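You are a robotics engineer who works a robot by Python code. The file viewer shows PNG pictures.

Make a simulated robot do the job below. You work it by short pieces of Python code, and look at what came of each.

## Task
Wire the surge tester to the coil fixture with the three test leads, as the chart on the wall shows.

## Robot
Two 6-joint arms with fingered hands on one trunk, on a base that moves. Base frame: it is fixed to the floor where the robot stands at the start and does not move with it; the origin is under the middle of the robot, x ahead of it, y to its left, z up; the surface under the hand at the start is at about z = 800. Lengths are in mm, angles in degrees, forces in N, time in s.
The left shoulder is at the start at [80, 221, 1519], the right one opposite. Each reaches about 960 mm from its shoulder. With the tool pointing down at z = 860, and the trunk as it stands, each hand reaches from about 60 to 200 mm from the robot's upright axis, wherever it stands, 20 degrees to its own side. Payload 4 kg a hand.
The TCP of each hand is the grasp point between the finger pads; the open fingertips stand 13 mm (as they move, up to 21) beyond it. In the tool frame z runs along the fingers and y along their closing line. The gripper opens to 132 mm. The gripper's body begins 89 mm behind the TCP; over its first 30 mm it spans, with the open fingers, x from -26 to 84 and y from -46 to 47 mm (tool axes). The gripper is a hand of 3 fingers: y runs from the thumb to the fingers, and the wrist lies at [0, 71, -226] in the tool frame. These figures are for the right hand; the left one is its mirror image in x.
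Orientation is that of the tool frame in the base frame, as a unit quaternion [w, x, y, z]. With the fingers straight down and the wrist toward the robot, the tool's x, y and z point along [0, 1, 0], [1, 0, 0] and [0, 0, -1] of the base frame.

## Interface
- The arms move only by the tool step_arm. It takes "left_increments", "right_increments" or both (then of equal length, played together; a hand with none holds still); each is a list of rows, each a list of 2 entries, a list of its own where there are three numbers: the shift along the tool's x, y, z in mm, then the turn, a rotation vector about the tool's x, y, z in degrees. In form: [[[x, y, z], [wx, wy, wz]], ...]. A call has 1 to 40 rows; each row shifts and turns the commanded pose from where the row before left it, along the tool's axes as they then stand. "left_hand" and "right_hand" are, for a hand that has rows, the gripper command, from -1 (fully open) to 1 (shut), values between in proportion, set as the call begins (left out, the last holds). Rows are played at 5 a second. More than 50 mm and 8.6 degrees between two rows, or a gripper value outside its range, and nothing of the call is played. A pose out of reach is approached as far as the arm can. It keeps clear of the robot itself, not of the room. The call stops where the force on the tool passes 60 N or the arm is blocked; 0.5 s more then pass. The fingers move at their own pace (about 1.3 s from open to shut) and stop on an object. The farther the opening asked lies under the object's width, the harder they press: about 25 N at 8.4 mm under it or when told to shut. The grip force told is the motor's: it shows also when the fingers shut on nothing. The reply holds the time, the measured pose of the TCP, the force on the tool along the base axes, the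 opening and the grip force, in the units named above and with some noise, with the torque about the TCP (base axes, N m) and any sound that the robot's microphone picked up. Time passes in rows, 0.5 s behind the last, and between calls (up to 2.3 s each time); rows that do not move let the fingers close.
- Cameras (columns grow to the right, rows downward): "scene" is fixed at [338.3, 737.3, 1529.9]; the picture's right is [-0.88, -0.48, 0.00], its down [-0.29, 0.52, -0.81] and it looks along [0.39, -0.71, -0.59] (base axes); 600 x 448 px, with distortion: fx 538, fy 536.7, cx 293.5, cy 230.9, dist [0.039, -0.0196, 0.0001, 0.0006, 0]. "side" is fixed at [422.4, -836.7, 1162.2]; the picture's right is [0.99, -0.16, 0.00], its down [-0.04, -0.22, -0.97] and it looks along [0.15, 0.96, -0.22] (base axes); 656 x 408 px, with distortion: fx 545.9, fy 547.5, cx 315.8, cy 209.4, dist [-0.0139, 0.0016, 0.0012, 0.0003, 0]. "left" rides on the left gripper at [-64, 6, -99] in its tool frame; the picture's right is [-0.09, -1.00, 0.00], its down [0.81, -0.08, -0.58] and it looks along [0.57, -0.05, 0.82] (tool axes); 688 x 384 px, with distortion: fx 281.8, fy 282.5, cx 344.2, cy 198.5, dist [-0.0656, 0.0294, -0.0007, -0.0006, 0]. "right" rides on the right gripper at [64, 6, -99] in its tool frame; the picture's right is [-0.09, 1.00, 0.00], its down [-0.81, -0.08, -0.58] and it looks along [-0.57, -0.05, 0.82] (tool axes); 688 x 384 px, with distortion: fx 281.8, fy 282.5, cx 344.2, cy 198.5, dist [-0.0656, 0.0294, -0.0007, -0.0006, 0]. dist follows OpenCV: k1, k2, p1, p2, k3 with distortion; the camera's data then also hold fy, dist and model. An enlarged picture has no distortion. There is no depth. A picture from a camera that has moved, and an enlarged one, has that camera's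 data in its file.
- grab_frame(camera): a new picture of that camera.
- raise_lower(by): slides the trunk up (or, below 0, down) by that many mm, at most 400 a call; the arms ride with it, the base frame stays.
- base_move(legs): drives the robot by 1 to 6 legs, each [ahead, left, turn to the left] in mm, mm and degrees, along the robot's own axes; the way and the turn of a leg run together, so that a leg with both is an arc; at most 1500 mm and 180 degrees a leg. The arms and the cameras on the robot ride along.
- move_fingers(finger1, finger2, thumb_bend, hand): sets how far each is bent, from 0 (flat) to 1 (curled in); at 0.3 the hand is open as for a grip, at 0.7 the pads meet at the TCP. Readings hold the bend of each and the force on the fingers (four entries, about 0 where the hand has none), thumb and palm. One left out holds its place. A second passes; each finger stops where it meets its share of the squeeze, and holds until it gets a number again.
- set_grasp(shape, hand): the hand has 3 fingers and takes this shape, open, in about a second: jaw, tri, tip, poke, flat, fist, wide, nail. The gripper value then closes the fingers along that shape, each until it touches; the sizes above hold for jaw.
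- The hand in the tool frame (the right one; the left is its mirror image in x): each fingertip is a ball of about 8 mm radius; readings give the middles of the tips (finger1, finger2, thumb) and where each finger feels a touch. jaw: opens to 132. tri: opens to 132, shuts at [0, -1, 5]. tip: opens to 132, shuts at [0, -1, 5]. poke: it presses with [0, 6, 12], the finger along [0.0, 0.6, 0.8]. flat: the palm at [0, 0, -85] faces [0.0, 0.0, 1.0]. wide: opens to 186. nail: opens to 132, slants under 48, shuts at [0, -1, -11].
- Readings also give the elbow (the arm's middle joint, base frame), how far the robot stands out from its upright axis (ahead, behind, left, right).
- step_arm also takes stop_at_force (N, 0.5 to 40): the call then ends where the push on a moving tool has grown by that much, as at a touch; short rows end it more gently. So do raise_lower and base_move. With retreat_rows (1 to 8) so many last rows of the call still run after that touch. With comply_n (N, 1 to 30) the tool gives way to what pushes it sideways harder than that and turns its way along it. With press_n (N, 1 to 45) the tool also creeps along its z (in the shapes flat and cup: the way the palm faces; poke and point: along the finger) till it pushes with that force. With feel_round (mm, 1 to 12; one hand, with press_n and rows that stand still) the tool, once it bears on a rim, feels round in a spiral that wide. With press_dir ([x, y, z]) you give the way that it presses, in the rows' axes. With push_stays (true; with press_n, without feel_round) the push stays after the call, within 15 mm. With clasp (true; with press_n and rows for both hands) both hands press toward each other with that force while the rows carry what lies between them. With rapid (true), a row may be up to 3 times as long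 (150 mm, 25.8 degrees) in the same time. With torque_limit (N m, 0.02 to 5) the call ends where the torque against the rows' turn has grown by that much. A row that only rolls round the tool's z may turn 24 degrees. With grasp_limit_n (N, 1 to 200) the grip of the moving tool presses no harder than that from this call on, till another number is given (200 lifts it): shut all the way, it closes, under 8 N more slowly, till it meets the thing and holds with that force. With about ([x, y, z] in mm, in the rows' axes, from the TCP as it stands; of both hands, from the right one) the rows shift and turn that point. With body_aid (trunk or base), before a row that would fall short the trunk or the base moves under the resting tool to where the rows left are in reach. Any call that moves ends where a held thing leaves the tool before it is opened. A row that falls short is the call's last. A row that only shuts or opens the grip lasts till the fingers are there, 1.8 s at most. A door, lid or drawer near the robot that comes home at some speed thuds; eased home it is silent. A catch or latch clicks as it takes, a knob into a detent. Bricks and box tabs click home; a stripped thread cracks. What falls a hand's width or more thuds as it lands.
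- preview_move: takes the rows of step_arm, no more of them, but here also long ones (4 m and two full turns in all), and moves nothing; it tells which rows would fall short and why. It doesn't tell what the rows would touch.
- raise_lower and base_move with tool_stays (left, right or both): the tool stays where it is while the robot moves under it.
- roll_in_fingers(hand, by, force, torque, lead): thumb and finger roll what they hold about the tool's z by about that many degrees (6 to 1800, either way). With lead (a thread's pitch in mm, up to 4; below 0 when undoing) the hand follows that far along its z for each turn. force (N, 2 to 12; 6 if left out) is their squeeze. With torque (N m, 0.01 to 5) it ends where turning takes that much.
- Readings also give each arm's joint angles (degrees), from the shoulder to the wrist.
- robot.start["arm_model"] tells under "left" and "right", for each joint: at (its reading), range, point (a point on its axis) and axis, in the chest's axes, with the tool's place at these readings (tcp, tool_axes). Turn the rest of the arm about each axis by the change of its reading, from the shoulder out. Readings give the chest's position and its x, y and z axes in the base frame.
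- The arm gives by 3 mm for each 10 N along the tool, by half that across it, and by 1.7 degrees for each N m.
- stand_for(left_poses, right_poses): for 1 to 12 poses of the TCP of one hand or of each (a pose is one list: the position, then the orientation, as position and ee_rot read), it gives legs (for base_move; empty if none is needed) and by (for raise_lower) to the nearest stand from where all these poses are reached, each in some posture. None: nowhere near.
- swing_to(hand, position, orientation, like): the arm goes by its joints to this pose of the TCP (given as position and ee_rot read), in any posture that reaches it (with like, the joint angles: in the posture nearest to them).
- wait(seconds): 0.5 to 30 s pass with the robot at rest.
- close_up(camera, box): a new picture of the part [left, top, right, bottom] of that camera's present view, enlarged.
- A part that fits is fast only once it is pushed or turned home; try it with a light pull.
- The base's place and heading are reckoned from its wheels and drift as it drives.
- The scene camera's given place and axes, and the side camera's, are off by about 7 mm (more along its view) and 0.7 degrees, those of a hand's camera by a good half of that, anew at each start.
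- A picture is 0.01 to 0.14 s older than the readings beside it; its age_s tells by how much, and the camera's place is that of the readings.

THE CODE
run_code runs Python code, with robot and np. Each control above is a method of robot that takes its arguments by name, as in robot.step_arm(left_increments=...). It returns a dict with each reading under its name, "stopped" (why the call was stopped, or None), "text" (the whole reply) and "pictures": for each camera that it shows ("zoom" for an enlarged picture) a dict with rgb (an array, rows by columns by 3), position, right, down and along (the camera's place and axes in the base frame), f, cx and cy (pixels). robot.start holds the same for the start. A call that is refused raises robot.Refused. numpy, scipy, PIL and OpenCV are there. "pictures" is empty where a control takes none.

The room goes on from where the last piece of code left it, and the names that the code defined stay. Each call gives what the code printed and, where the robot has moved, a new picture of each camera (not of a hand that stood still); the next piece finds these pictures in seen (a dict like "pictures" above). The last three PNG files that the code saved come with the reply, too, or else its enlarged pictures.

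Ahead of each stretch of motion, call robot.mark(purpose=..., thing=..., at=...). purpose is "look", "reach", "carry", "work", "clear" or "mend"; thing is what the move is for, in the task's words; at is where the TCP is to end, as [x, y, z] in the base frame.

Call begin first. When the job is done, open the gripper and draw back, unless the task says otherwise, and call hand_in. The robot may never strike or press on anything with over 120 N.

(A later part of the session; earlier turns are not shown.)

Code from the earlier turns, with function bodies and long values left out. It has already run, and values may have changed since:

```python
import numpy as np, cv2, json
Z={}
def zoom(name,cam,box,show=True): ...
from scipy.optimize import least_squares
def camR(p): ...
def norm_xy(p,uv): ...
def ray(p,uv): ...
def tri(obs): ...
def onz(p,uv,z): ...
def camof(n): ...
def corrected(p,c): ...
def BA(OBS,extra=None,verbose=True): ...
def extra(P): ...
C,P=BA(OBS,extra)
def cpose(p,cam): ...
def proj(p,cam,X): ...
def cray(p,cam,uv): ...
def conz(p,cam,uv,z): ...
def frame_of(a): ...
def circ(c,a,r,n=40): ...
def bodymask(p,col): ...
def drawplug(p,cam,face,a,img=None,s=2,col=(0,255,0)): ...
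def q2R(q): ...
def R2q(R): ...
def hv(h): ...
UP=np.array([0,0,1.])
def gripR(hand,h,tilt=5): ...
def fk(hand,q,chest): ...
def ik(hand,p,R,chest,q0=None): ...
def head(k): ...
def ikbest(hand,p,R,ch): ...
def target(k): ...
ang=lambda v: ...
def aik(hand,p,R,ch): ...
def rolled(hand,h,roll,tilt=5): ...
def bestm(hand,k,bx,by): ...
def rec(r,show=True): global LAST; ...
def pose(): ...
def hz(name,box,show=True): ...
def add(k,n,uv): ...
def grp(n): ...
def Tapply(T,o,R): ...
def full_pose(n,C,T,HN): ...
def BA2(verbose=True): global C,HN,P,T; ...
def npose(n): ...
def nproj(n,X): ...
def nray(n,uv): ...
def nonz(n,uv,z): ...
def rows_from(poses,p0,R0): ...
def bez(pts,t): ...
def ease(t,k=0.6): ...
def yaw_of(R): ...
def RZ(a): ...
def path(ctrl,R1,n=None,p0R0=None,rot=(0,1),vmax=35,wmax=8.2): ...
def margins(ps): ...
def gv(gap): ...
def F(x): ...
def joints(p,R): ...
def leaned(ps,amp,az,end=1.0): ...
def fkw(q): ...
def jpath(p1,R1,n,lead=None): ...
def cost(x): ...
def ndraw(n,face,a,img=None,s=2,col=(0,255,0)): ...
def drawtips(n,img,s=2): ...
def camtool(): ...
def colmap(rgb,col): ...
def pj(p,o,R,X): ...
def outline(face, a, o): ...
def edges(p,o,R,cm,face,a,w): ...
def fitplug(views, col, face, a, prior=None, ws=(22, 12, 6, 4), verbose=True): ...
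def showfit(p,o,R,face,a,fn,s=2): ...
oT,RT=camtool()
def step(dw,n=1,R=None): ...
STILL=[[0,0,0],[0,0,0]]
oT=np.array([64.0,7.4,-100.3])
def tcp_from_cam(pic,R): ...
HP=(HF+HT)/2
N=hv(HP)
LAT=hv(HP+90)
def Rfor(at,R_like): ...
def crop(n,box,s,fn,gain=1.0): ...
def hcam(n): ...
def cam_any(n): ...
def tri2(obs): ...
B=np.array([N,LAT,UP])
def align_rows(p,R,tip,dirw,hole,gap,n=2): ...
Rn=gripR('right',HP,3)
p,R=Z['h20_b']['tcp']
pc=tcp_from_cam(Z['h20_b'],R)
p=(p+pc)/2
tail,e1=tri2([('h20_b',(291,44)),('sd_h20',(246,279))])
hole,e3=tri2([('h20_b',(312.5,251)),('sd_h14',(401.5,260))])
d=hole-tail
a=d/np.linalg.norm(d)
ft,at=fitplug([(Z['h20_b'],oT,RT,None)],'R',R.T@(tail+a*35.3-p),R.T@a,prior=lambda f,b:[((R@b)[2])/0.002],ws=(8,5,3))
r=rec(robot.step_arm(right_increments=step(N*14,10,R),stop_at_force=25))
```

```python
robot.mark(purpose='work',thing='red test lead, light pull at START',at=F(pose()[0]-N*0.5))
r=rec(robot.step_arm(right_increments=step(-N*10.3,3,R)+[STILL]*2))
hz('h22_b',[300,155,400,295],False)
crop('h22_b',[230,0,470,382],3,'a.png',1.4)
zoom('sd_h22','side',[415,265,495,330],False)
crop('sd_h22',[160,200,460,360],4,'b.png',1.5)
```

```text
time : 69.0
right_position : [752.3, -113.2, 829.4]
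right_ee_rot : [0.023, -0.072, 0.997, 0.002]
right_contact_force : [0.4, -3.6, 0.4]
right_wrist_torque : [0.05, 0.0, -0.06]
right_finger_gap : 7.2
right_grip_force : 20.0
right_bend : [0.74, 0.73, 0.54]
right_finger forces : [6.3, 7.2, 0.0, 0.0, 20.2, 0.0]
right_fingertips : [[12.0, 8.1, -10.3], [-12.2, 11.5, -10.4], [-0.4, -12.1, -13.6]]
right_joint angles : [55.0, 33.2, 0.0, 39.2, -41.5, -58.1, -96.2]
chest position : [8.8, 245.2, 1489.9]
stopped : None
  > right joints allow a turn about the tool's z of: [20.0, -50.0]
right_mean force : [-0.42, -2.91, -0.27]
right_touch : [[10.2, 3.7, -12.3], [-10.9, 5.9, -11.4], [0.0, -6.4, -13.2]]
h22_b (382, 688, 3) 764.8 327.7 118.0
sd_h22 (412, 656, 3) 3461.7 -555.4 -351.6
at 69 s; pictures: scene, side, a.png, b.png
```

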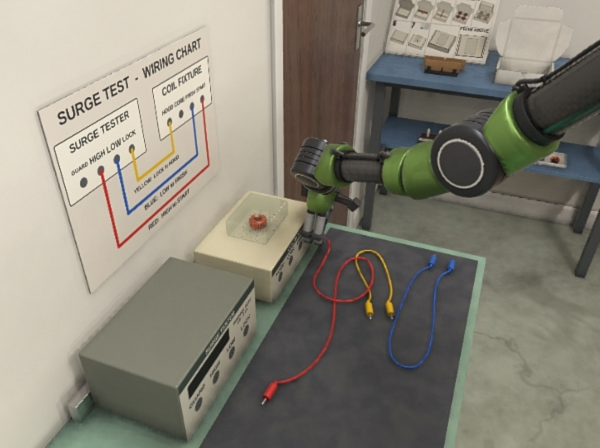

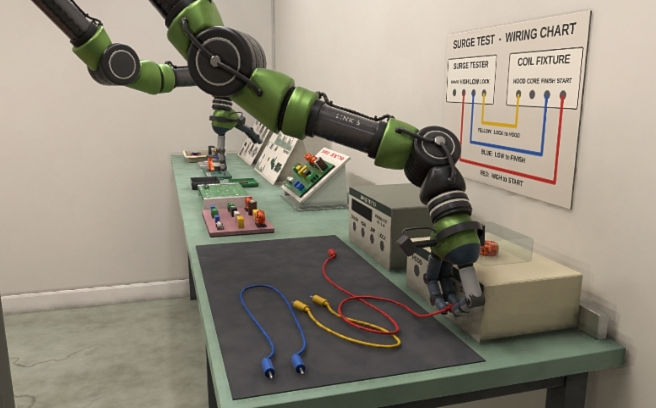

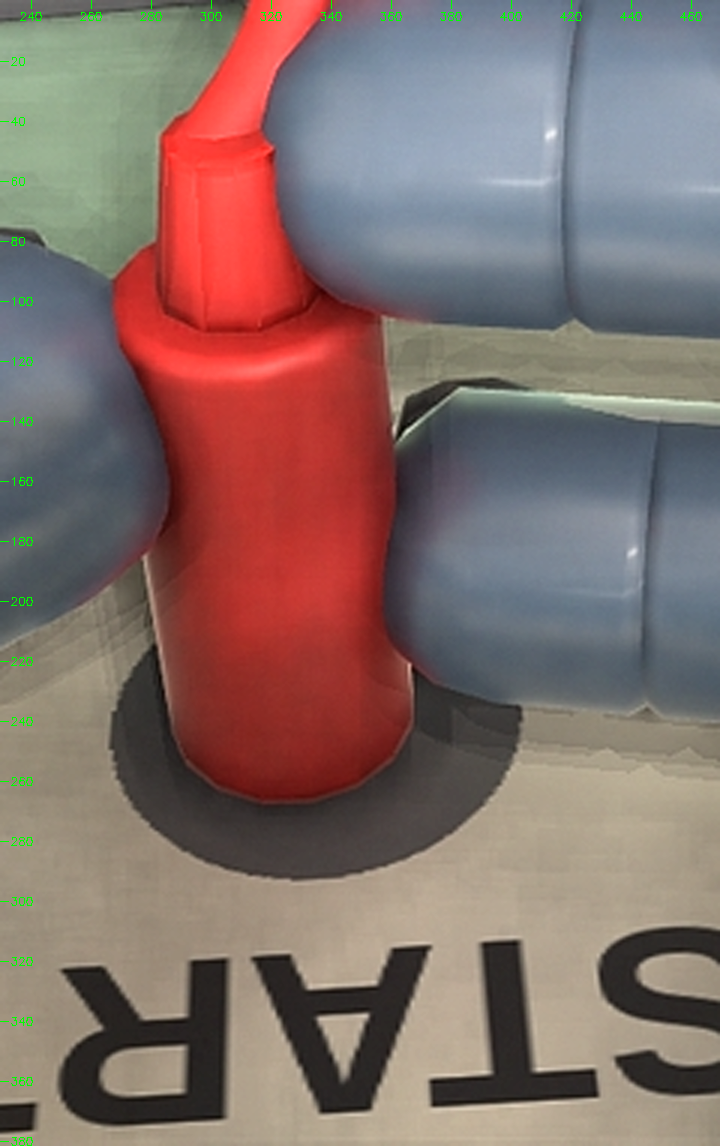

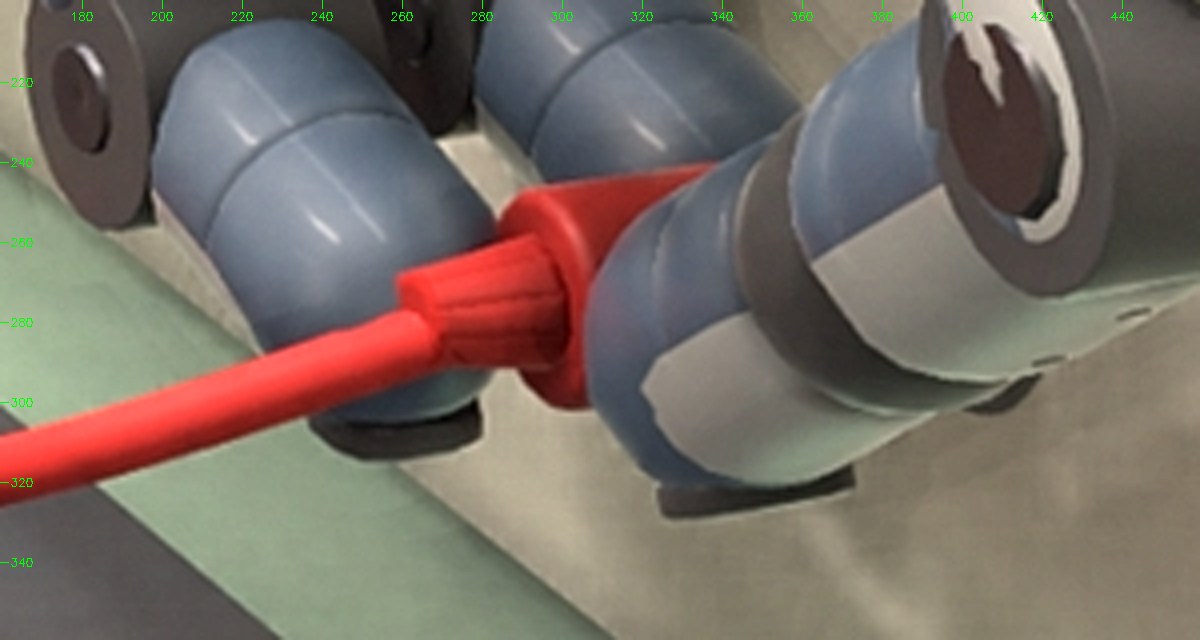

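```python
r=rec(robot.step_arm(right_increments=step(-N*2.4,2,R)+[STILL]*2,stop_at_force=4))
zoom('sd_h23','side',[415,265,495,330],False)
crop('sd_h23',[160,200,460,360],4,'b.png',1.5)
```

```text
time : 70.2
right_position : [752.4, -114.3, 830.3]
right_ee_rot : [0.023, -0.072, 0.997, 0.002]
right_contact_force : [3.0, -0.2, -0.2]
right_wrist_torque : [0.0, 0.08, -0.02]
right_finger_gap : 7.1
right_grip_force : 19.8
right_bend : [0.74, 0.73, 0.54]
right_finger forces : [6.2, 7.8, 0.0, 0.0, 18.3, 0.0]
right_fingertips : [[12.0, 8.1, -10.3], [-12.2, 11.5, -10.4], [-0.4, -12.1, -13.6]]
right_joint angles : [55.0, 33.3, 0.0, 39.3, -41.4, -58.2, -96.4]
chest position : [8.7, 245.4, 1489.9]
stopped : stopped in row 3 (right hand): the force on the tool changed by as much as was asked; the commanded pose now lies on the row's line, as far along as the tool got
  > right joints allow a turn about the tool's z of: [20.0, -50.0]
  > stopped in row 3 (right hand): the force on the tool changed by as much as was asked; the commanded pose now lies on the row's line, as far along as the tool got
right_touch : [[10.7, 2.9, -12.2], [-12.2, 5.5, -10.1], [0.0, -5.4, -13.0]]
sd_h23 (412, 656, 3) 3461.7 -555.4 -351.6
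at 70 s; pictures: scene, side, b.png
```

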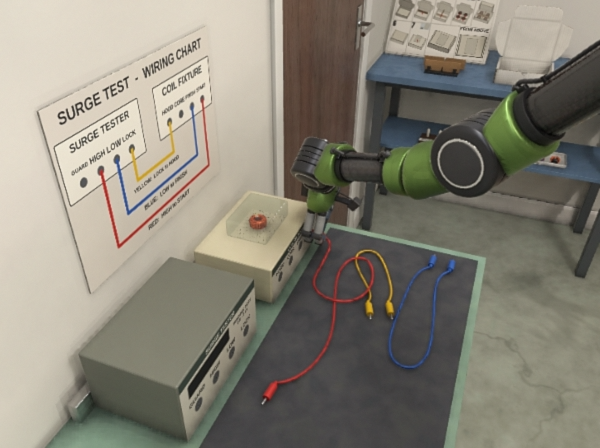

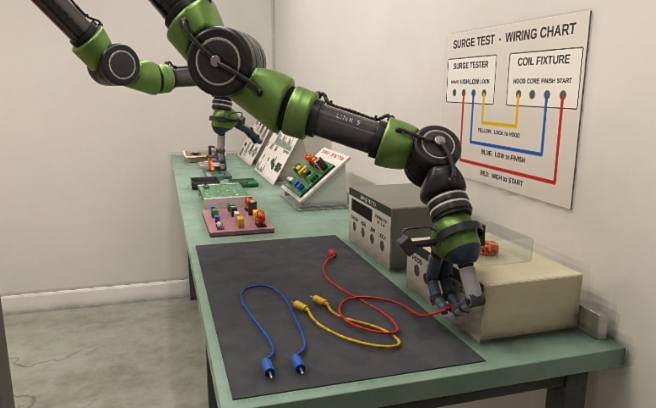

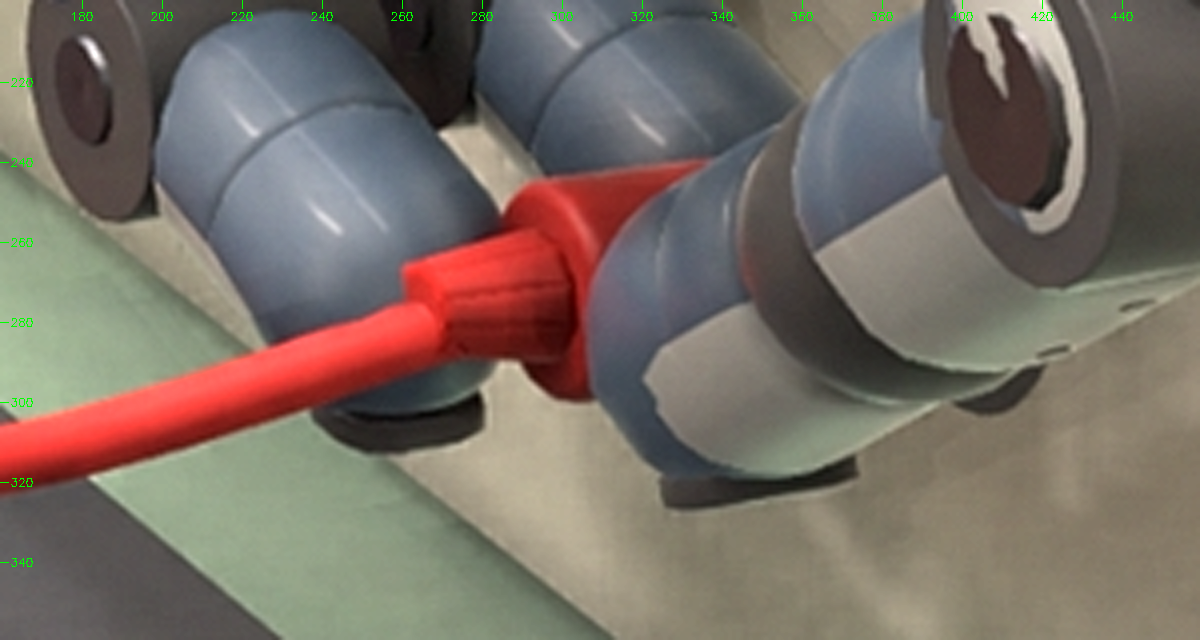

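```python
ZP=808.3
def fitmat(views,col,face,h,ws=(14,9,6,4,3),verbose=True):
    # plug lying level on the mat: unknown x, y, heading
    x=np.array([face[0],face[1],h],float);cms=[colmap(v[0]['rgb'],col) for v in views]
    for w in ws:
        f=np.array([x[0],x[1],ZP]);E=[edges(v[0],v[1],v[2],cm,f,hv(x[2]),w) for v,cm in zip(views,cms)]
        def res(y):
            r=[]
            for v,(e,nn,ok) in zip(views,E):
                uv=pj(v[0],v[1],v[2],outline(np.array([y[0],y[1],ZP]),hv(y[2]),v[1])[0]);r+=list((((uv-e)*nn).sum(1))[ok])
            return np.array(r)
        s=least_squares(res,x,loss='cauchy',f_scale=max(w/5,0.8));x=s.x
    if verbose: print('mat fit',np.round(x,2).tolist(),[int(e[2].sum()) for e in E],np.median(np.abs(s.fun)).round(2))
    return np.array([x[0],x[1],ZP]),x[2]
def V(n): return (Z[n],)+tuple(cam_any(n))
f0=P['R1tip']-hv(95)*14
for n in ['h7_a','h13_a','h8_a']: f,hh=fitmat([V(n)],'R',f0,95)
zoom('sc_r2','scene',[230,360,320,430],False);zoom('sd_r2','side',[280,225,380,290],False)
for n in ['sc_r','sc_r2']: f,hh=fitmat([V(n)],'R',f0,95)
showfit(*V('sc_r2'),f,hv(hh),'a.png');
```

```text
mat fit [637.03, 292.46, 93.83] [70] 0.83
mat fit [637.37, 292.68, 92.7] [69] 1.2
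mat fit [637.85, 280.09, 94.13] [37] 0.35
sc_r2 (447, 600, 3) 3459.1 418.5 -830.2
sd_r2 (412, 656, 3) 3466.2 237.6 -99.0
mat fit [634.23, 296.7, 94.34] [69] 0.72
mat fit [636.41, 293.58, 93.63] [68] 0.75
at 70 s; pictures: a.png
```

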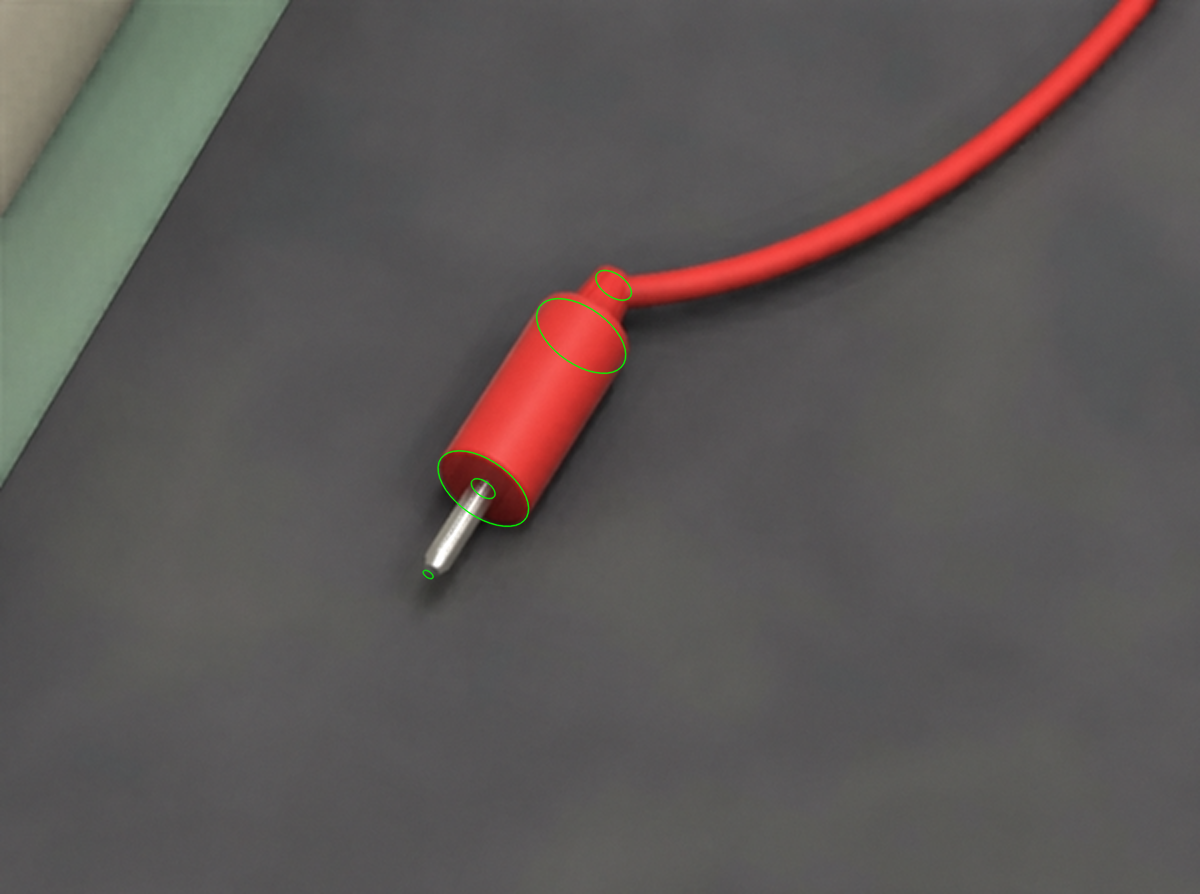

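```python
def cur():
    p,R=pose();r=robot.grab_frame(camera='right');return (p+tcp_from_cam(r['pictures']['right'],R))/2,R
def play(rows,ps,**kw):
    t=robot.preview_move(right_increments=rows)['text']
    if not t.startswith('every row'): print(t);return None
    return rec(robot.step_arm(right_increments=rows,**kw),False)
def brief(r):
    print(r['time'],r['right_position'],'F',r['right_contact_force'],'gap',r['right_finger_gap'],'grip',r['right_grip_force'],r['right_finger forces'],r.get('right_touch'),'q',r['right_joint angles'],r['stopped'],[l for l in r['text'].split('\n') if 'heard' in l or 'short' in l])
f,h=np.array([637.0,292.7,ZP]),93.7
Rg=gripR('right',h,3);g=f-hv(h)*19.8;g[2]=803.5
p0,R0=cur()
up=p0+UP*24-N*5
rows1,ps1=[STILL]+step((up-p0)*0.35,1,R0)+step((up-p0)*0.65,1,R0),[(up,R0)]
rows2,ps2=path([up+UP*35-N*45,np.array([640,120,905]),g+UP*80,g+UP*45,g],Rg,p0R0=(up,R0),rot=(0.1,0.8),vmax=40)
print(len(rows2),min(margins(ps2)),[F(p)+[round(yaw_of(R))] for p,R in ps2[::2]+ps2[-3:]])
robot.mark(purpose='clear',thing='red test lead at START',at=F(up))
r=rec(robot.step_arm(right_increments=rows1,right_hand=gv(23)),False);brief(r)
robot.mark(purpose='reach',thing='red test lead, second plug',at=F(g))
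r=play(rows2,ps2);brief(r);print(F(g))
hz('h24_a',[270,120,430,270],False)
f,hh=fitmat([V('h24_a')],'R',f,h)
showfit(*V('h24_a'),f,hv(hh),'a.png');
zoom('sd_st','side',[415,265,495,330])
```

```text
23 14 [[743.3, -114.5, 858.2, 8], [729.3, -103.2, 867.3, 11], [710.4, -69.6, 877.0, 19], [689.6, -12.3, 884.4, 30], [670.3, 60.4, 887.2, 42], [655.3, 134.4, 884.0, 55], [645.7, 196.3, 875.0, 68], [640.8, 238.7, 861.3, 79], [638.9, 261.6, 845.1, 89], [638.4, 270.7, 828.5, 94], [638.3, 272.8, 814.0, 94], [638.3, 272.9, 803.5, 94], [638.3, 272.8, 814.0, 94], [638.3, 272.9, 808.1, 94], [638.3, 272.9, 803.5, 94]]
72.7 [745.5, -116.9, 853.5] F [-0.4, 0.5, -0.2] gap 22.9 grip 0.0 [0.1, 0.1, 0.0, 0.0, 0.0, 0.1] None q [55.4, 29.7, 0.0, 49.4, -39.0, -62.9, -101.6] None []
78.5 [638.7, 272.2, 800.8] F [-0.6, 0.1, -0.9] gap 22.9 grip 0.0 [0.0, 0.1, 0.1, 0.0, 0.0, 0.0] None q [17.0, 2.9, 0.0, 78.5, -12.9, -42.6, -155.5] None []
[638.3, 272.9, 803.5]
h24_a (382, 688, 3) 712.5 328.8 199.8
mat fit [637.33, 291.86, 93.98] [71] 0.71
sd_st (412, 656, 3) 3461.7 -555.4 -351.6
at 78 s; pictures: scene, right, side, a.png, sd_st.png
```

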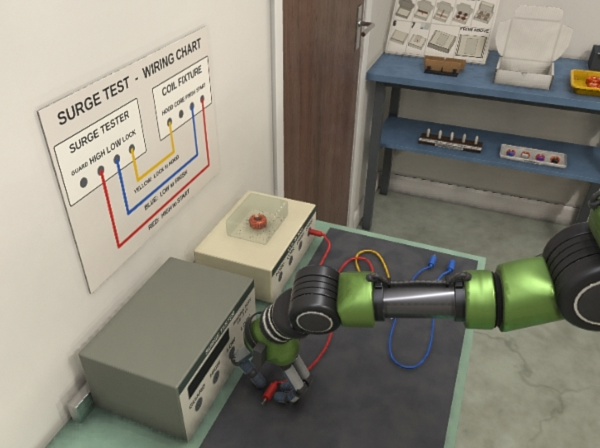

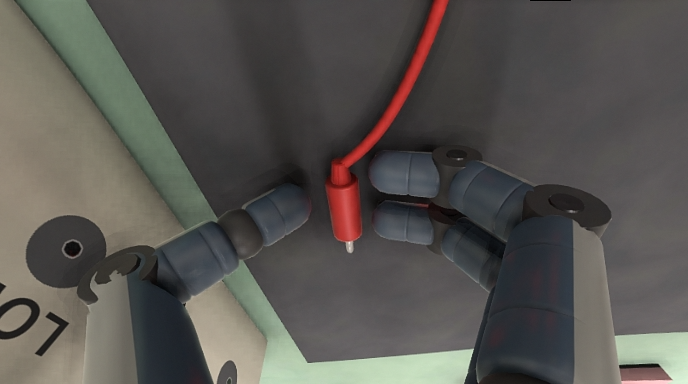

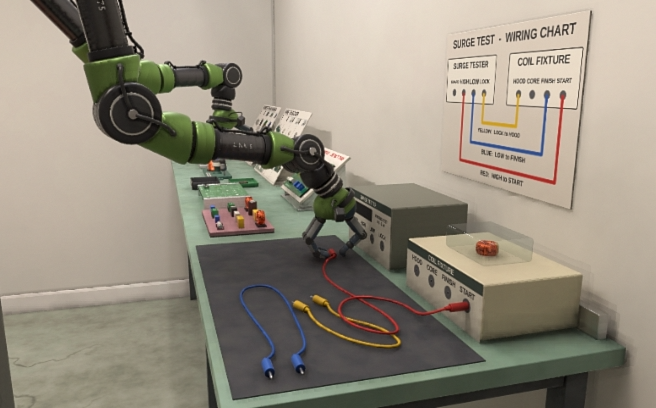

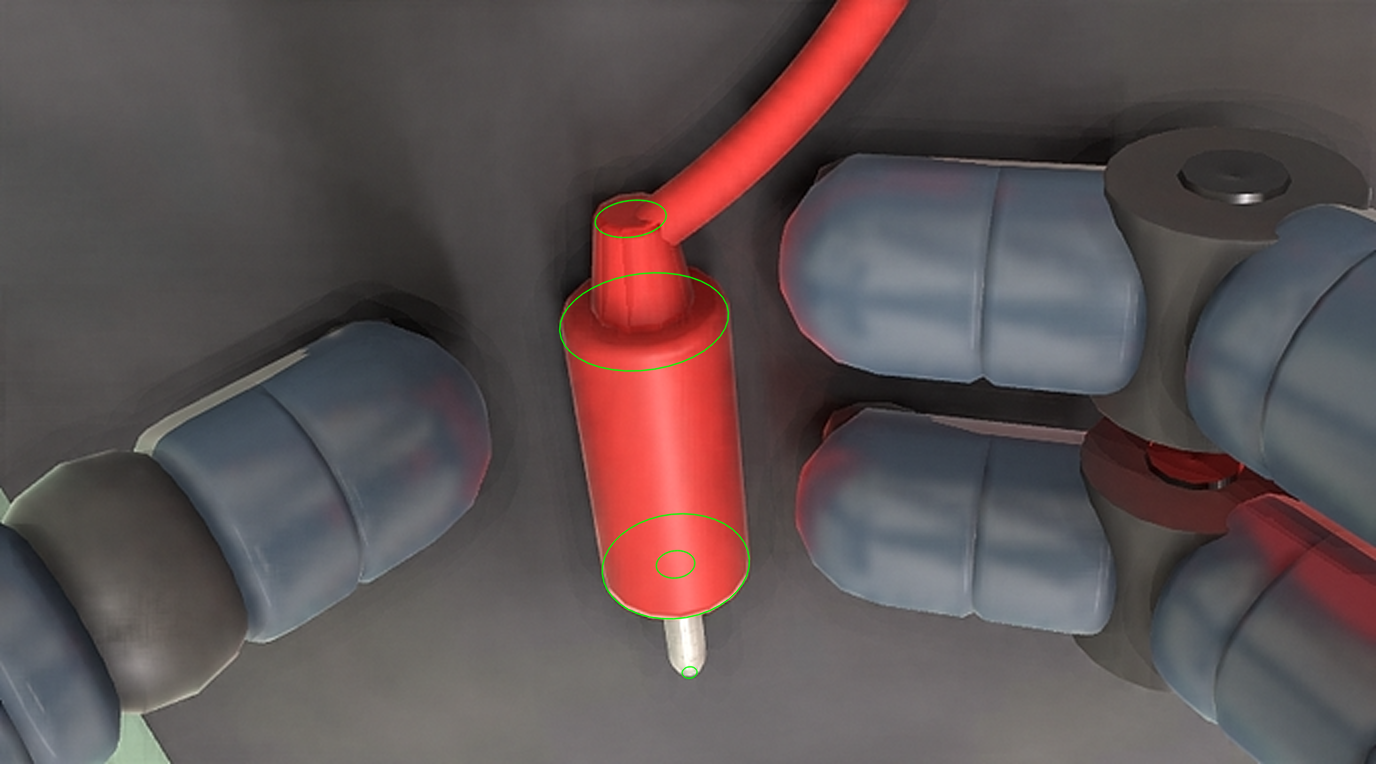

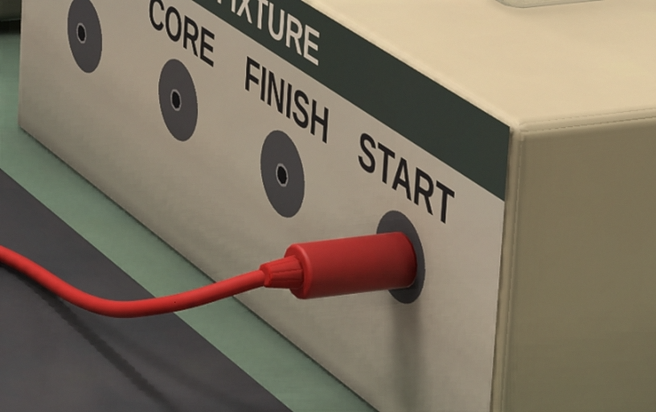

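```python
p0,R0=cur();print(F(p0),'face ahead',(f-p0)@hv(h),'left',(f-p0)@hv(h+90))
tipT=np.array([-34.5,0.2,-5.5])
Ri=gripR('right',HP,3.5)
S=P['HIGH'].copy();S[2]=842.3
e=S-N*11-Ri@tipT
pg=p0-UP*2.2-hv(h)*0.6
rows2,ps2=path([pg+UP*35,np.array([640,285,850]),e-N*25+UP*4,e],Ri,p0R0=(pg,R0),rot=(0.12,0.9),vmax=16)
print(len(rows2),min(margins(ps2)),[F(p)+[round(yaw_of(R))] for p,R in ps2])
t=robot.preview_move(right_increments=rows2)['text'];print(t.split('\n')[0])
assert t.startswith('every')
robot.mark(purpose='reach',thing='red test lead, second plug',at=F(pg))
r=rec(robot.step_arm(right_increments=step(-UP*1.2-hv(h)*0.6,1,R0)+step(-UP*1.0,1,R0)+[STILL]*3,right_hand=gv(6),grasp_limit_n=7.9),False);brief(r)
if 7<r['right_finger_gap']<12.5:
    robot.mark(purpose='carry',thing='red test lead, second plug to HIGH',at=F(e))
    r=rec(robot.step_arm(right_increments=rows2),False);brief(r);print(F(e))
hz('h25_b',[300,155,400,295],False)
crop('h25_b',[230,0,470,382],3,'a.png',1.4)
zoom('sd_h25','side',[315,205,395,270],False)
crop('sd_h25',[160,100,480,300],4,'b.png',1.5)
zoom('sc_h25','scene',[195,335,275,410])
```

```text
[639.7, 272.5, 801.1] face ahead 19.50542384071733 left 1.1208685237812241
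16 16 [[639.8, 271.9, 803.3, 94], [639.8, 272.3, 808.9, 93], [639.8, 273.2, 815.2, 88], [639.9, 274.7, 821.6, 83], [640.2, 277.1, 827.6, 76], [640.6, 280.3, 832.7, 68], [641.4, 284.3, 836.5, 60], [642.6, 288.8, 839.0, 52], [644.3, 293.7, 840.2, 44], [646.7, 298.5, 840.3, 36], [649.8, 302.9, 839.6, 28], [653.4, 306.7, 838.5, 21], [657.4, 309.6, 837.2, 15], [661.5, 311.6, 836.1, 10], [665.3, 312.8, 835.3, 8], [668.3, 313.3, 834.7, 8]]
every row is in reach
79.5 [639.4, 273.7, 799.3] F [0.3, 0.1, 0.1] gap 10.9 grip 7.9 [0.4, 2.7, 0.0, 0.0, 4.0, 0.1] [[6.8, 7.3, -11.3], [-10.8, 6.2, -9.9], [0.2, -6.2, -10.8]] q [17.0, 3.1, 0.0, 77.9, -13.0, -42.3, -155.4] None []
83.4 [665.9, 315.4, 836.0] F [-0.6, 1.2, -1.3] gap 10.3 grip 8.0 [0.6, 2.2, 0.0, 0.1, 3.7, 0.0] [[6.1, 8.0, -10.9], [-11.2, 5.7, -10.1], [1.0, -5.9, -11.4]] q [6.6, 22.5, 0.0, 58.0, -37.9, -94.0, -64.0] None []
[668.3, 313.3, 834.7]
h25_b (382, 688, 3) 764.8 327.7 118.0
sd_h25 (412, 656, 3) 3466.2 78.8 27.9
sc_h25 (447, 600, 3) 3218.9 649.2 -622.8
at 86 s; pictures: scene, right, side, a.png, b.png, sc_h25.png
```

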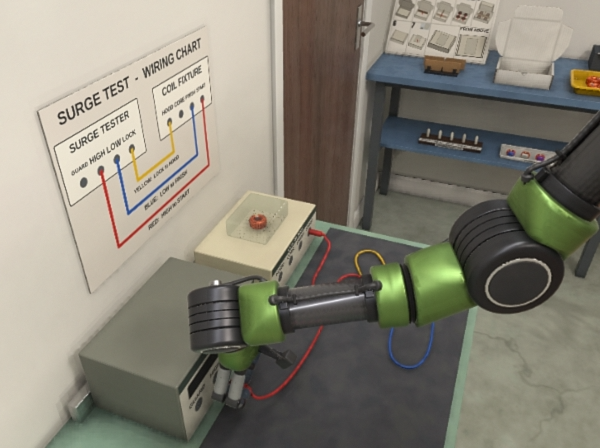

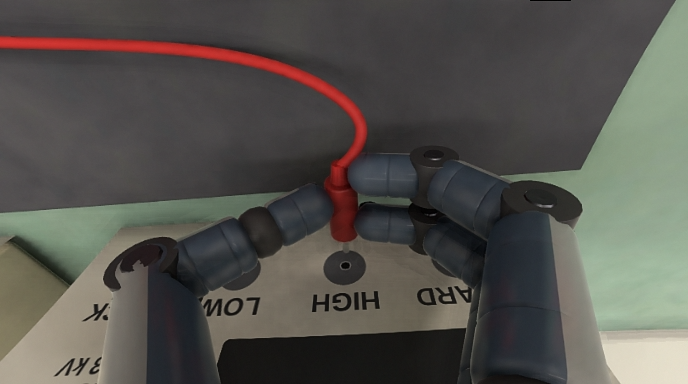

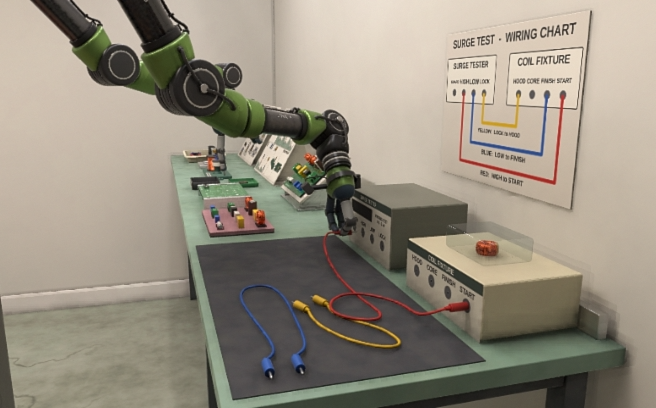

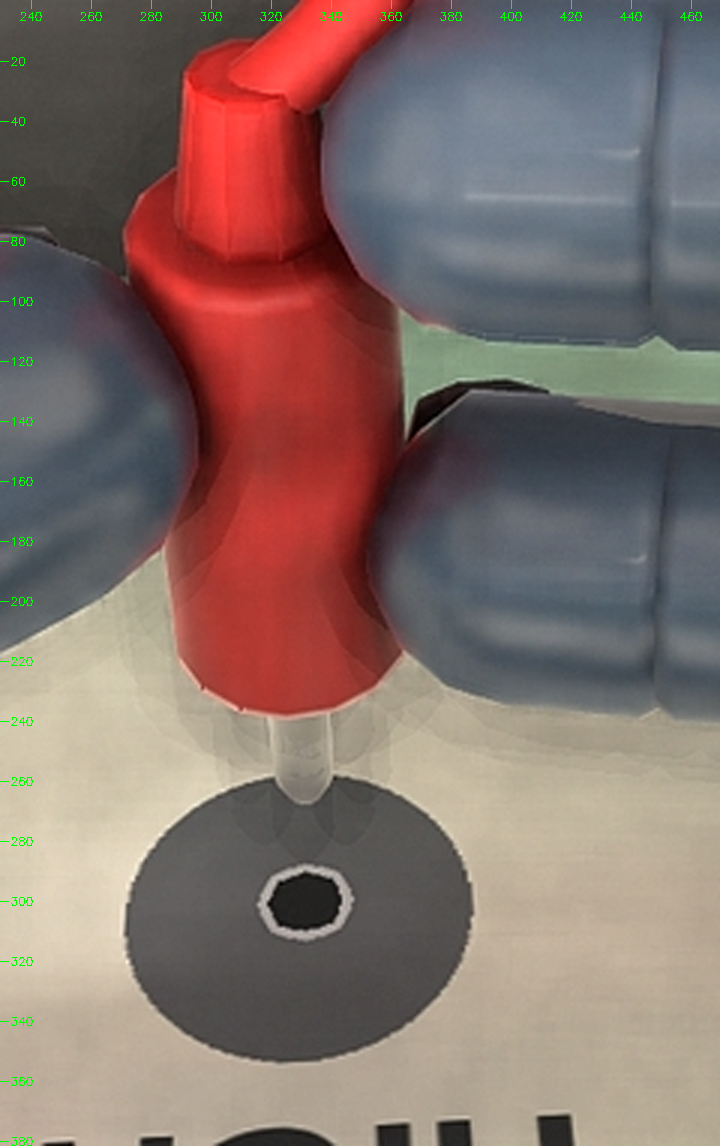

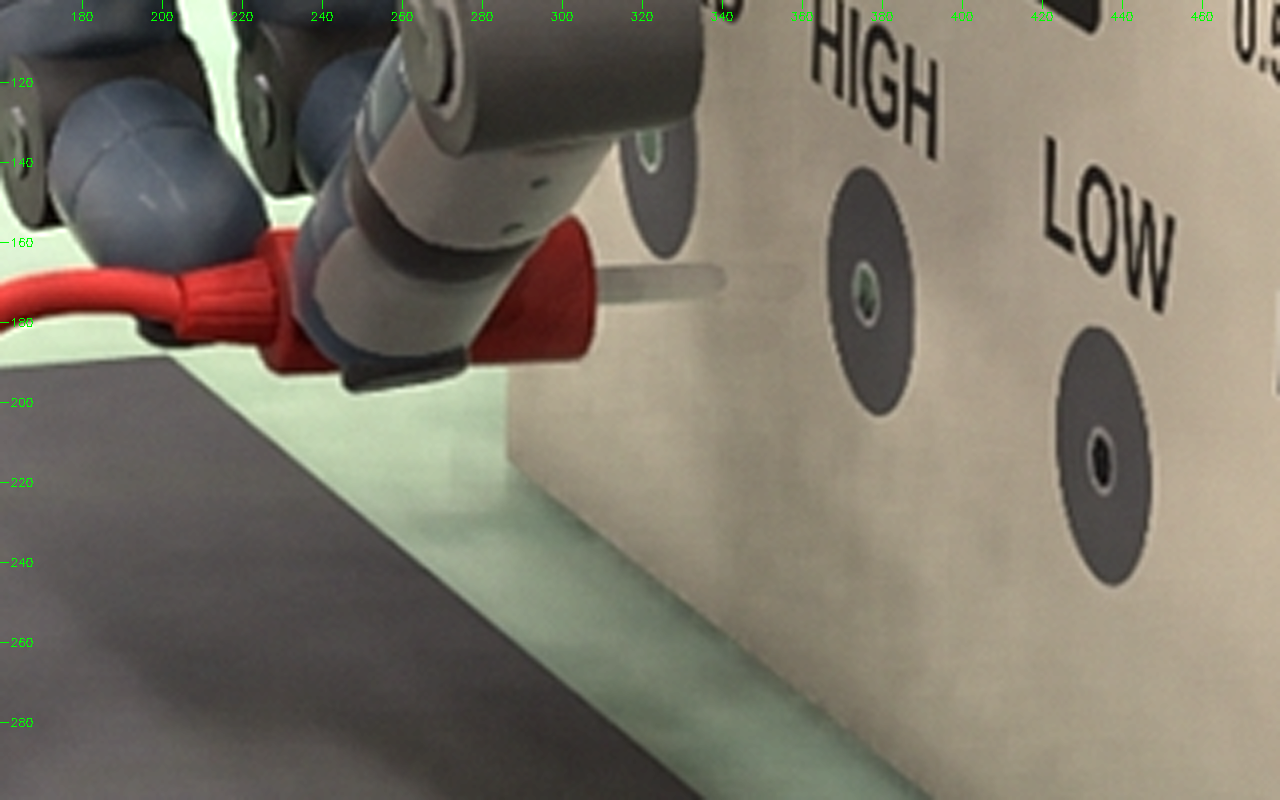

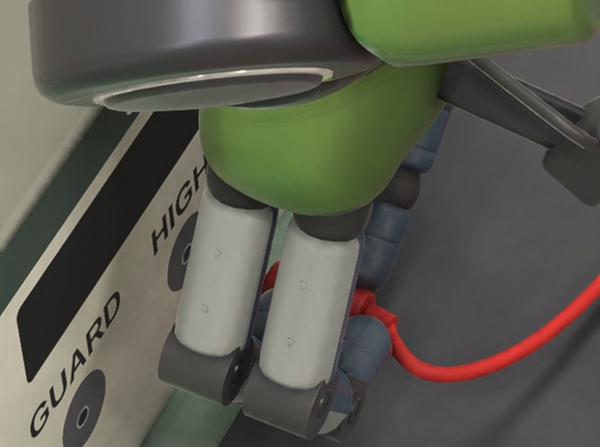

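```python
def measure(hn,sn,H,S_):
    tail,e1=tri2([(hn,H[0]),(sn,S_[0])]);tip,e2=tri2([(hn,H[1]),(sn,S_[1])]);hole,e3=tri2([(hn,H[2]),(sn,S_[2])])
    p,R=Z[hn]['tcp'];p=(p+tcp_from_cam(Z[hn],R))/2;d=tip-tail
    print('hole',hole,e1,e2,e3,'len',np.linalg.norm(d).round(1),'dir',np.round(B@d/np.linalg.norm(d),3).tolist(),'hole-tip',np.round(B@(hole-tip),2).tolist(),'tipT',R.T@(tip-p),'tailT',R.T@(tail-p))
    return p,R,tip,d,hole
def enter(p,R,tip,d,hole,thing,depth=8):
    ps=align_rows(p,R,tip,d,hole,3.5,2);pe,Ri=ps[-1]
    ps+=[(pe+N*k,Ri) for k in np.linspace(0,3.5+depth,9)[1:]]
    robot.mark(purpose='work',thing=thing,at=F(ps[-1][0]))
    r=rec(robot.step_arm(right_increments=rows_from(ps,p,R),stop_at_force=2.5),False);brief(r);print(F(ps[-1][0]));return r
def look2(k,sbox,scrop):
    hz('h%d_b'%k,[300,155,400,295],False);crop('h%d_b'%k,[230,0,470,382],3,'a.png',1.4)
    zoom('sd_h%d'%k,'side',sbox,False);crop('sd_h%d'%k,scrop,4,'b.png',1.5)
p,R,tip,d,hole=measure('h25_b','sd_h25',[(307.5,24),(331,264),(331.5,300.5)],[(204,176),(340.3,169),(376,172.7)])
HOLE_S=('sd_h25',(376,172.7))
enter(p,R,tip,d,hole,'red test lead, second plug into HIGH')
look2(26,[315,205,395,270],[160,100,480,260])
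```

```text
hole [712.8 319.9 841.1] [0.1 0.1] [0.3 0.3] [0.2 0.2] len 49.8 dir [1.0, -0.027, -0.009] hole-tip [12.91, -1.06, -2.0] tipT [-34.4  -1.2  -4.6] tailT [15.2  0.2 -8.4]
89.5 [680.5, 312.9, 833.8] F [-1.3, -1.1, 0.4] gap 8.4 grip 8.2 [2.1, 2.3, 0.1, 0.0, 4.4, 0.0] [[7.7, 8.4, -7.0], [-10.9, 5.6, -7.4], [0.3, -5.0, -10.1]] q [7.6, 24.4, 0.0, 54.4, -38.4, -90.9, -64.7] stopped in row 8 (right hand): the force on the tool changed by as much as was asked; the commanded pose now lies on the row's line, as far along as the tool got []
[687.1, 316.3, 833.9]
h26_b (382, 688, 3) 764.8 327.7 118.0
sd_h26 (412, 656, 3) 3466.2 78.8 27.9
at 91 s; pictures: scene, right, side, a.png, b.png
```

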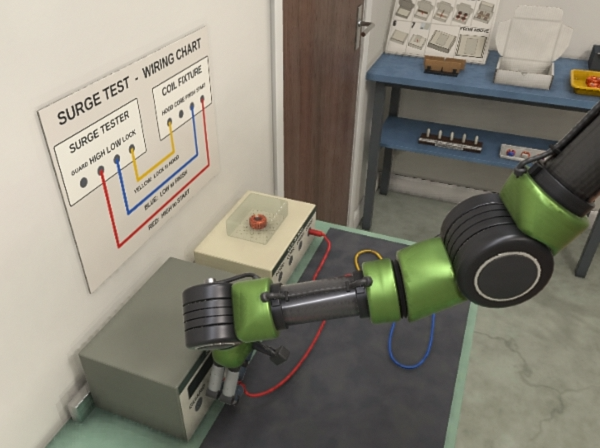

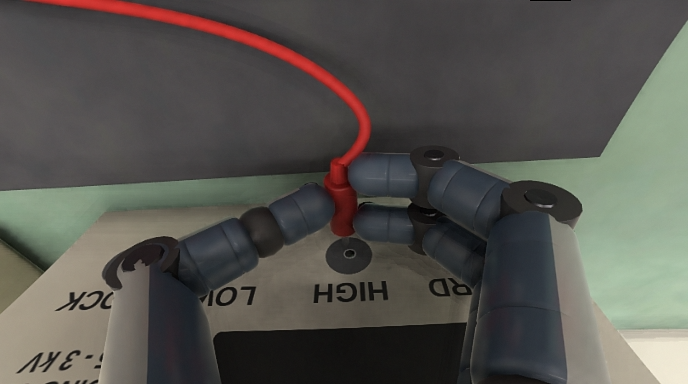

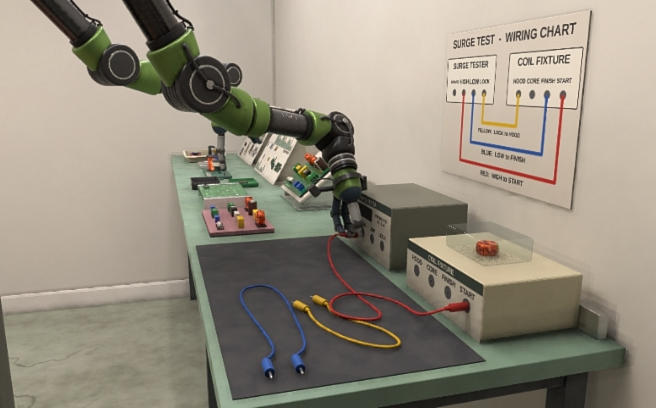

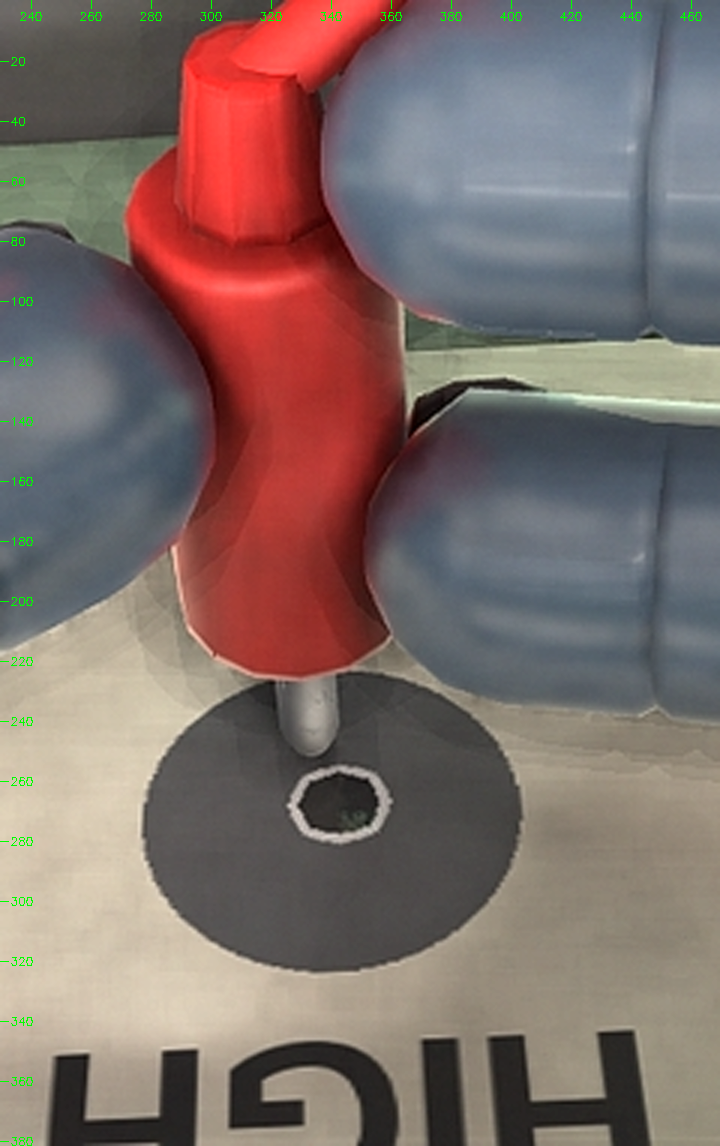

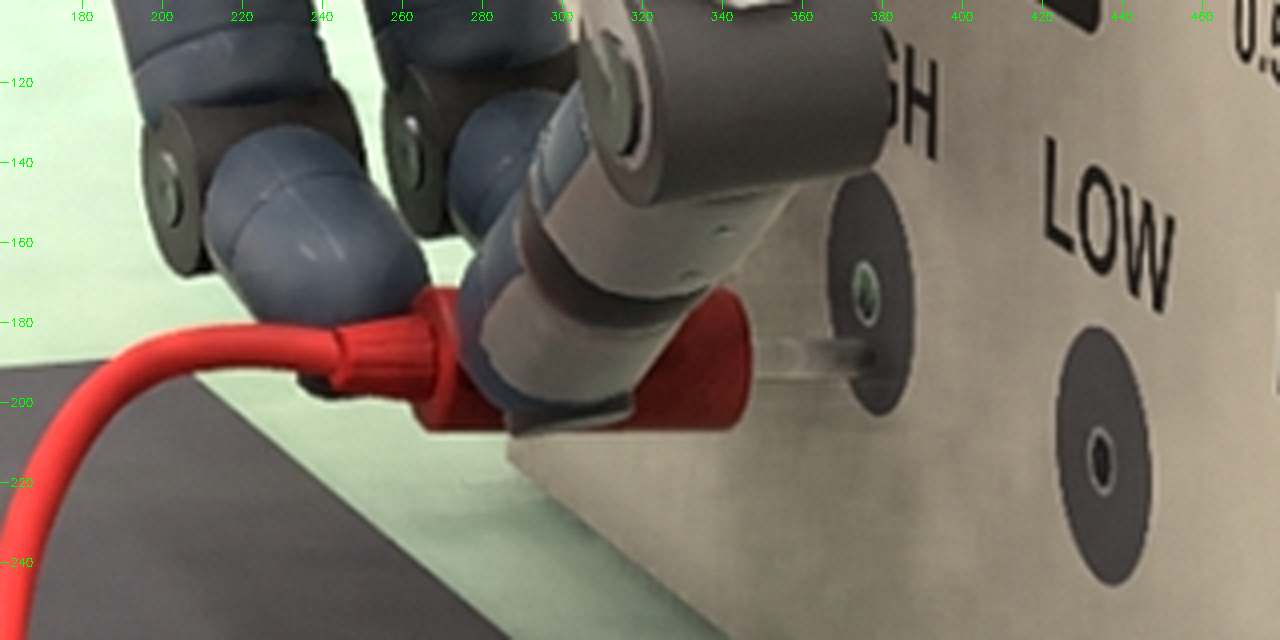

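```python
for n in ['h25_b','h26_b']: print(Z[n]['tcp'][0],tcp_from_cam(Z[n],Z[n]['tcp'][1]),Z[n].get('age_s'))
p,R,tip,d,hole=measure('h26_b','sd_h26',[(309,18),(333,248),(342.5,267.5)],[(244,189),(377,189),(376,172.7)])
g2=robot.grab_frame(camera='right')['pictures']['right'];now=tcp_from_cam(g2,R);then=tcp_from_cam(Z['h26_b'],R);print('moved since',now-then)
hole=hole+UP*0.2
ps=[(p-N*2.5,R)]+align_rows(p-N*2.5,R,tip-N*2.5,d,hole,2.5,2);pe,Ri=ps[-1]
ps+=[(pe,Ri)]+[(pe+N*k,Ri) for k in np.linspace(0,10.5,9)[1:]]
rows=rows_from(ps,p,R)
robot.mark(purpose='mend',thing='red test lead, second plug into HIGH',at=F(ps[-1][0]))
r=rec(robot.step_arm(right_increments=rows[:3]),False);brief(r)
r=rec(robot.step_arm(right_increments=rows[4:],stop_at_force=2.5),False);brief(r);print(F(ps[-1][0]))
look2(27,[315,205,395,270],[160,100,480,260])
```

```text
[665.9 315.4 836. ] [666.3 315.1 836.4] 0.03
[680.5 312.9 833.8] [681.6 312.2 832.4] 0.042
hole [713.  319.2 841.7] [0.6 0.6] [1.1 1.1] [0.7 0.7] len 49.6 dir [0.998, 0.007, -0.062] hole-tip [-0.19, 1.58, 5.21] tipT [-32.9  -0.7  -1. ] tailT [16.2  0.6 -7.5]
moved since [0.2 0.1 0. ]
94.5 [675.3, 314.6, 837.0] F [-0.3, 0.4, -0.5] gap 7.1 grip 2.9 [1.1, 1.2, 0.0, 0.0, 2.4, 0.0] [[6.8, 5.9, -5.9], [-7.1, 6.2, -3.9], [2.2, -4.4, -7.9]] q [6.5, 21.1, 0.0, 59.8, -39.4, -91.1, -62.4] None []
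95.9 [681.2, 316.0, 836.6] F [-0.3, 0.5, 0.1] gap 7.1 grip 0.1 [0.0, 0.0, 0.1, 0.1, 0.0, 0.0] None q [6.7, 22.0, 0.0, 58.6, -39.4, -90.7, -62.3] stopped in row 5 (right hand): the held thing left the tool; the commanded pose is now the measured one []
[688.8, 315.5, 836.5]
h27_b (382, 688, 3) 764.8 327.7 118.0
sd_h27 (412, 656, 3) 3466.2 78.8 27.9
at 96 s; pictures: scene, right, side, a.png, b.png
```

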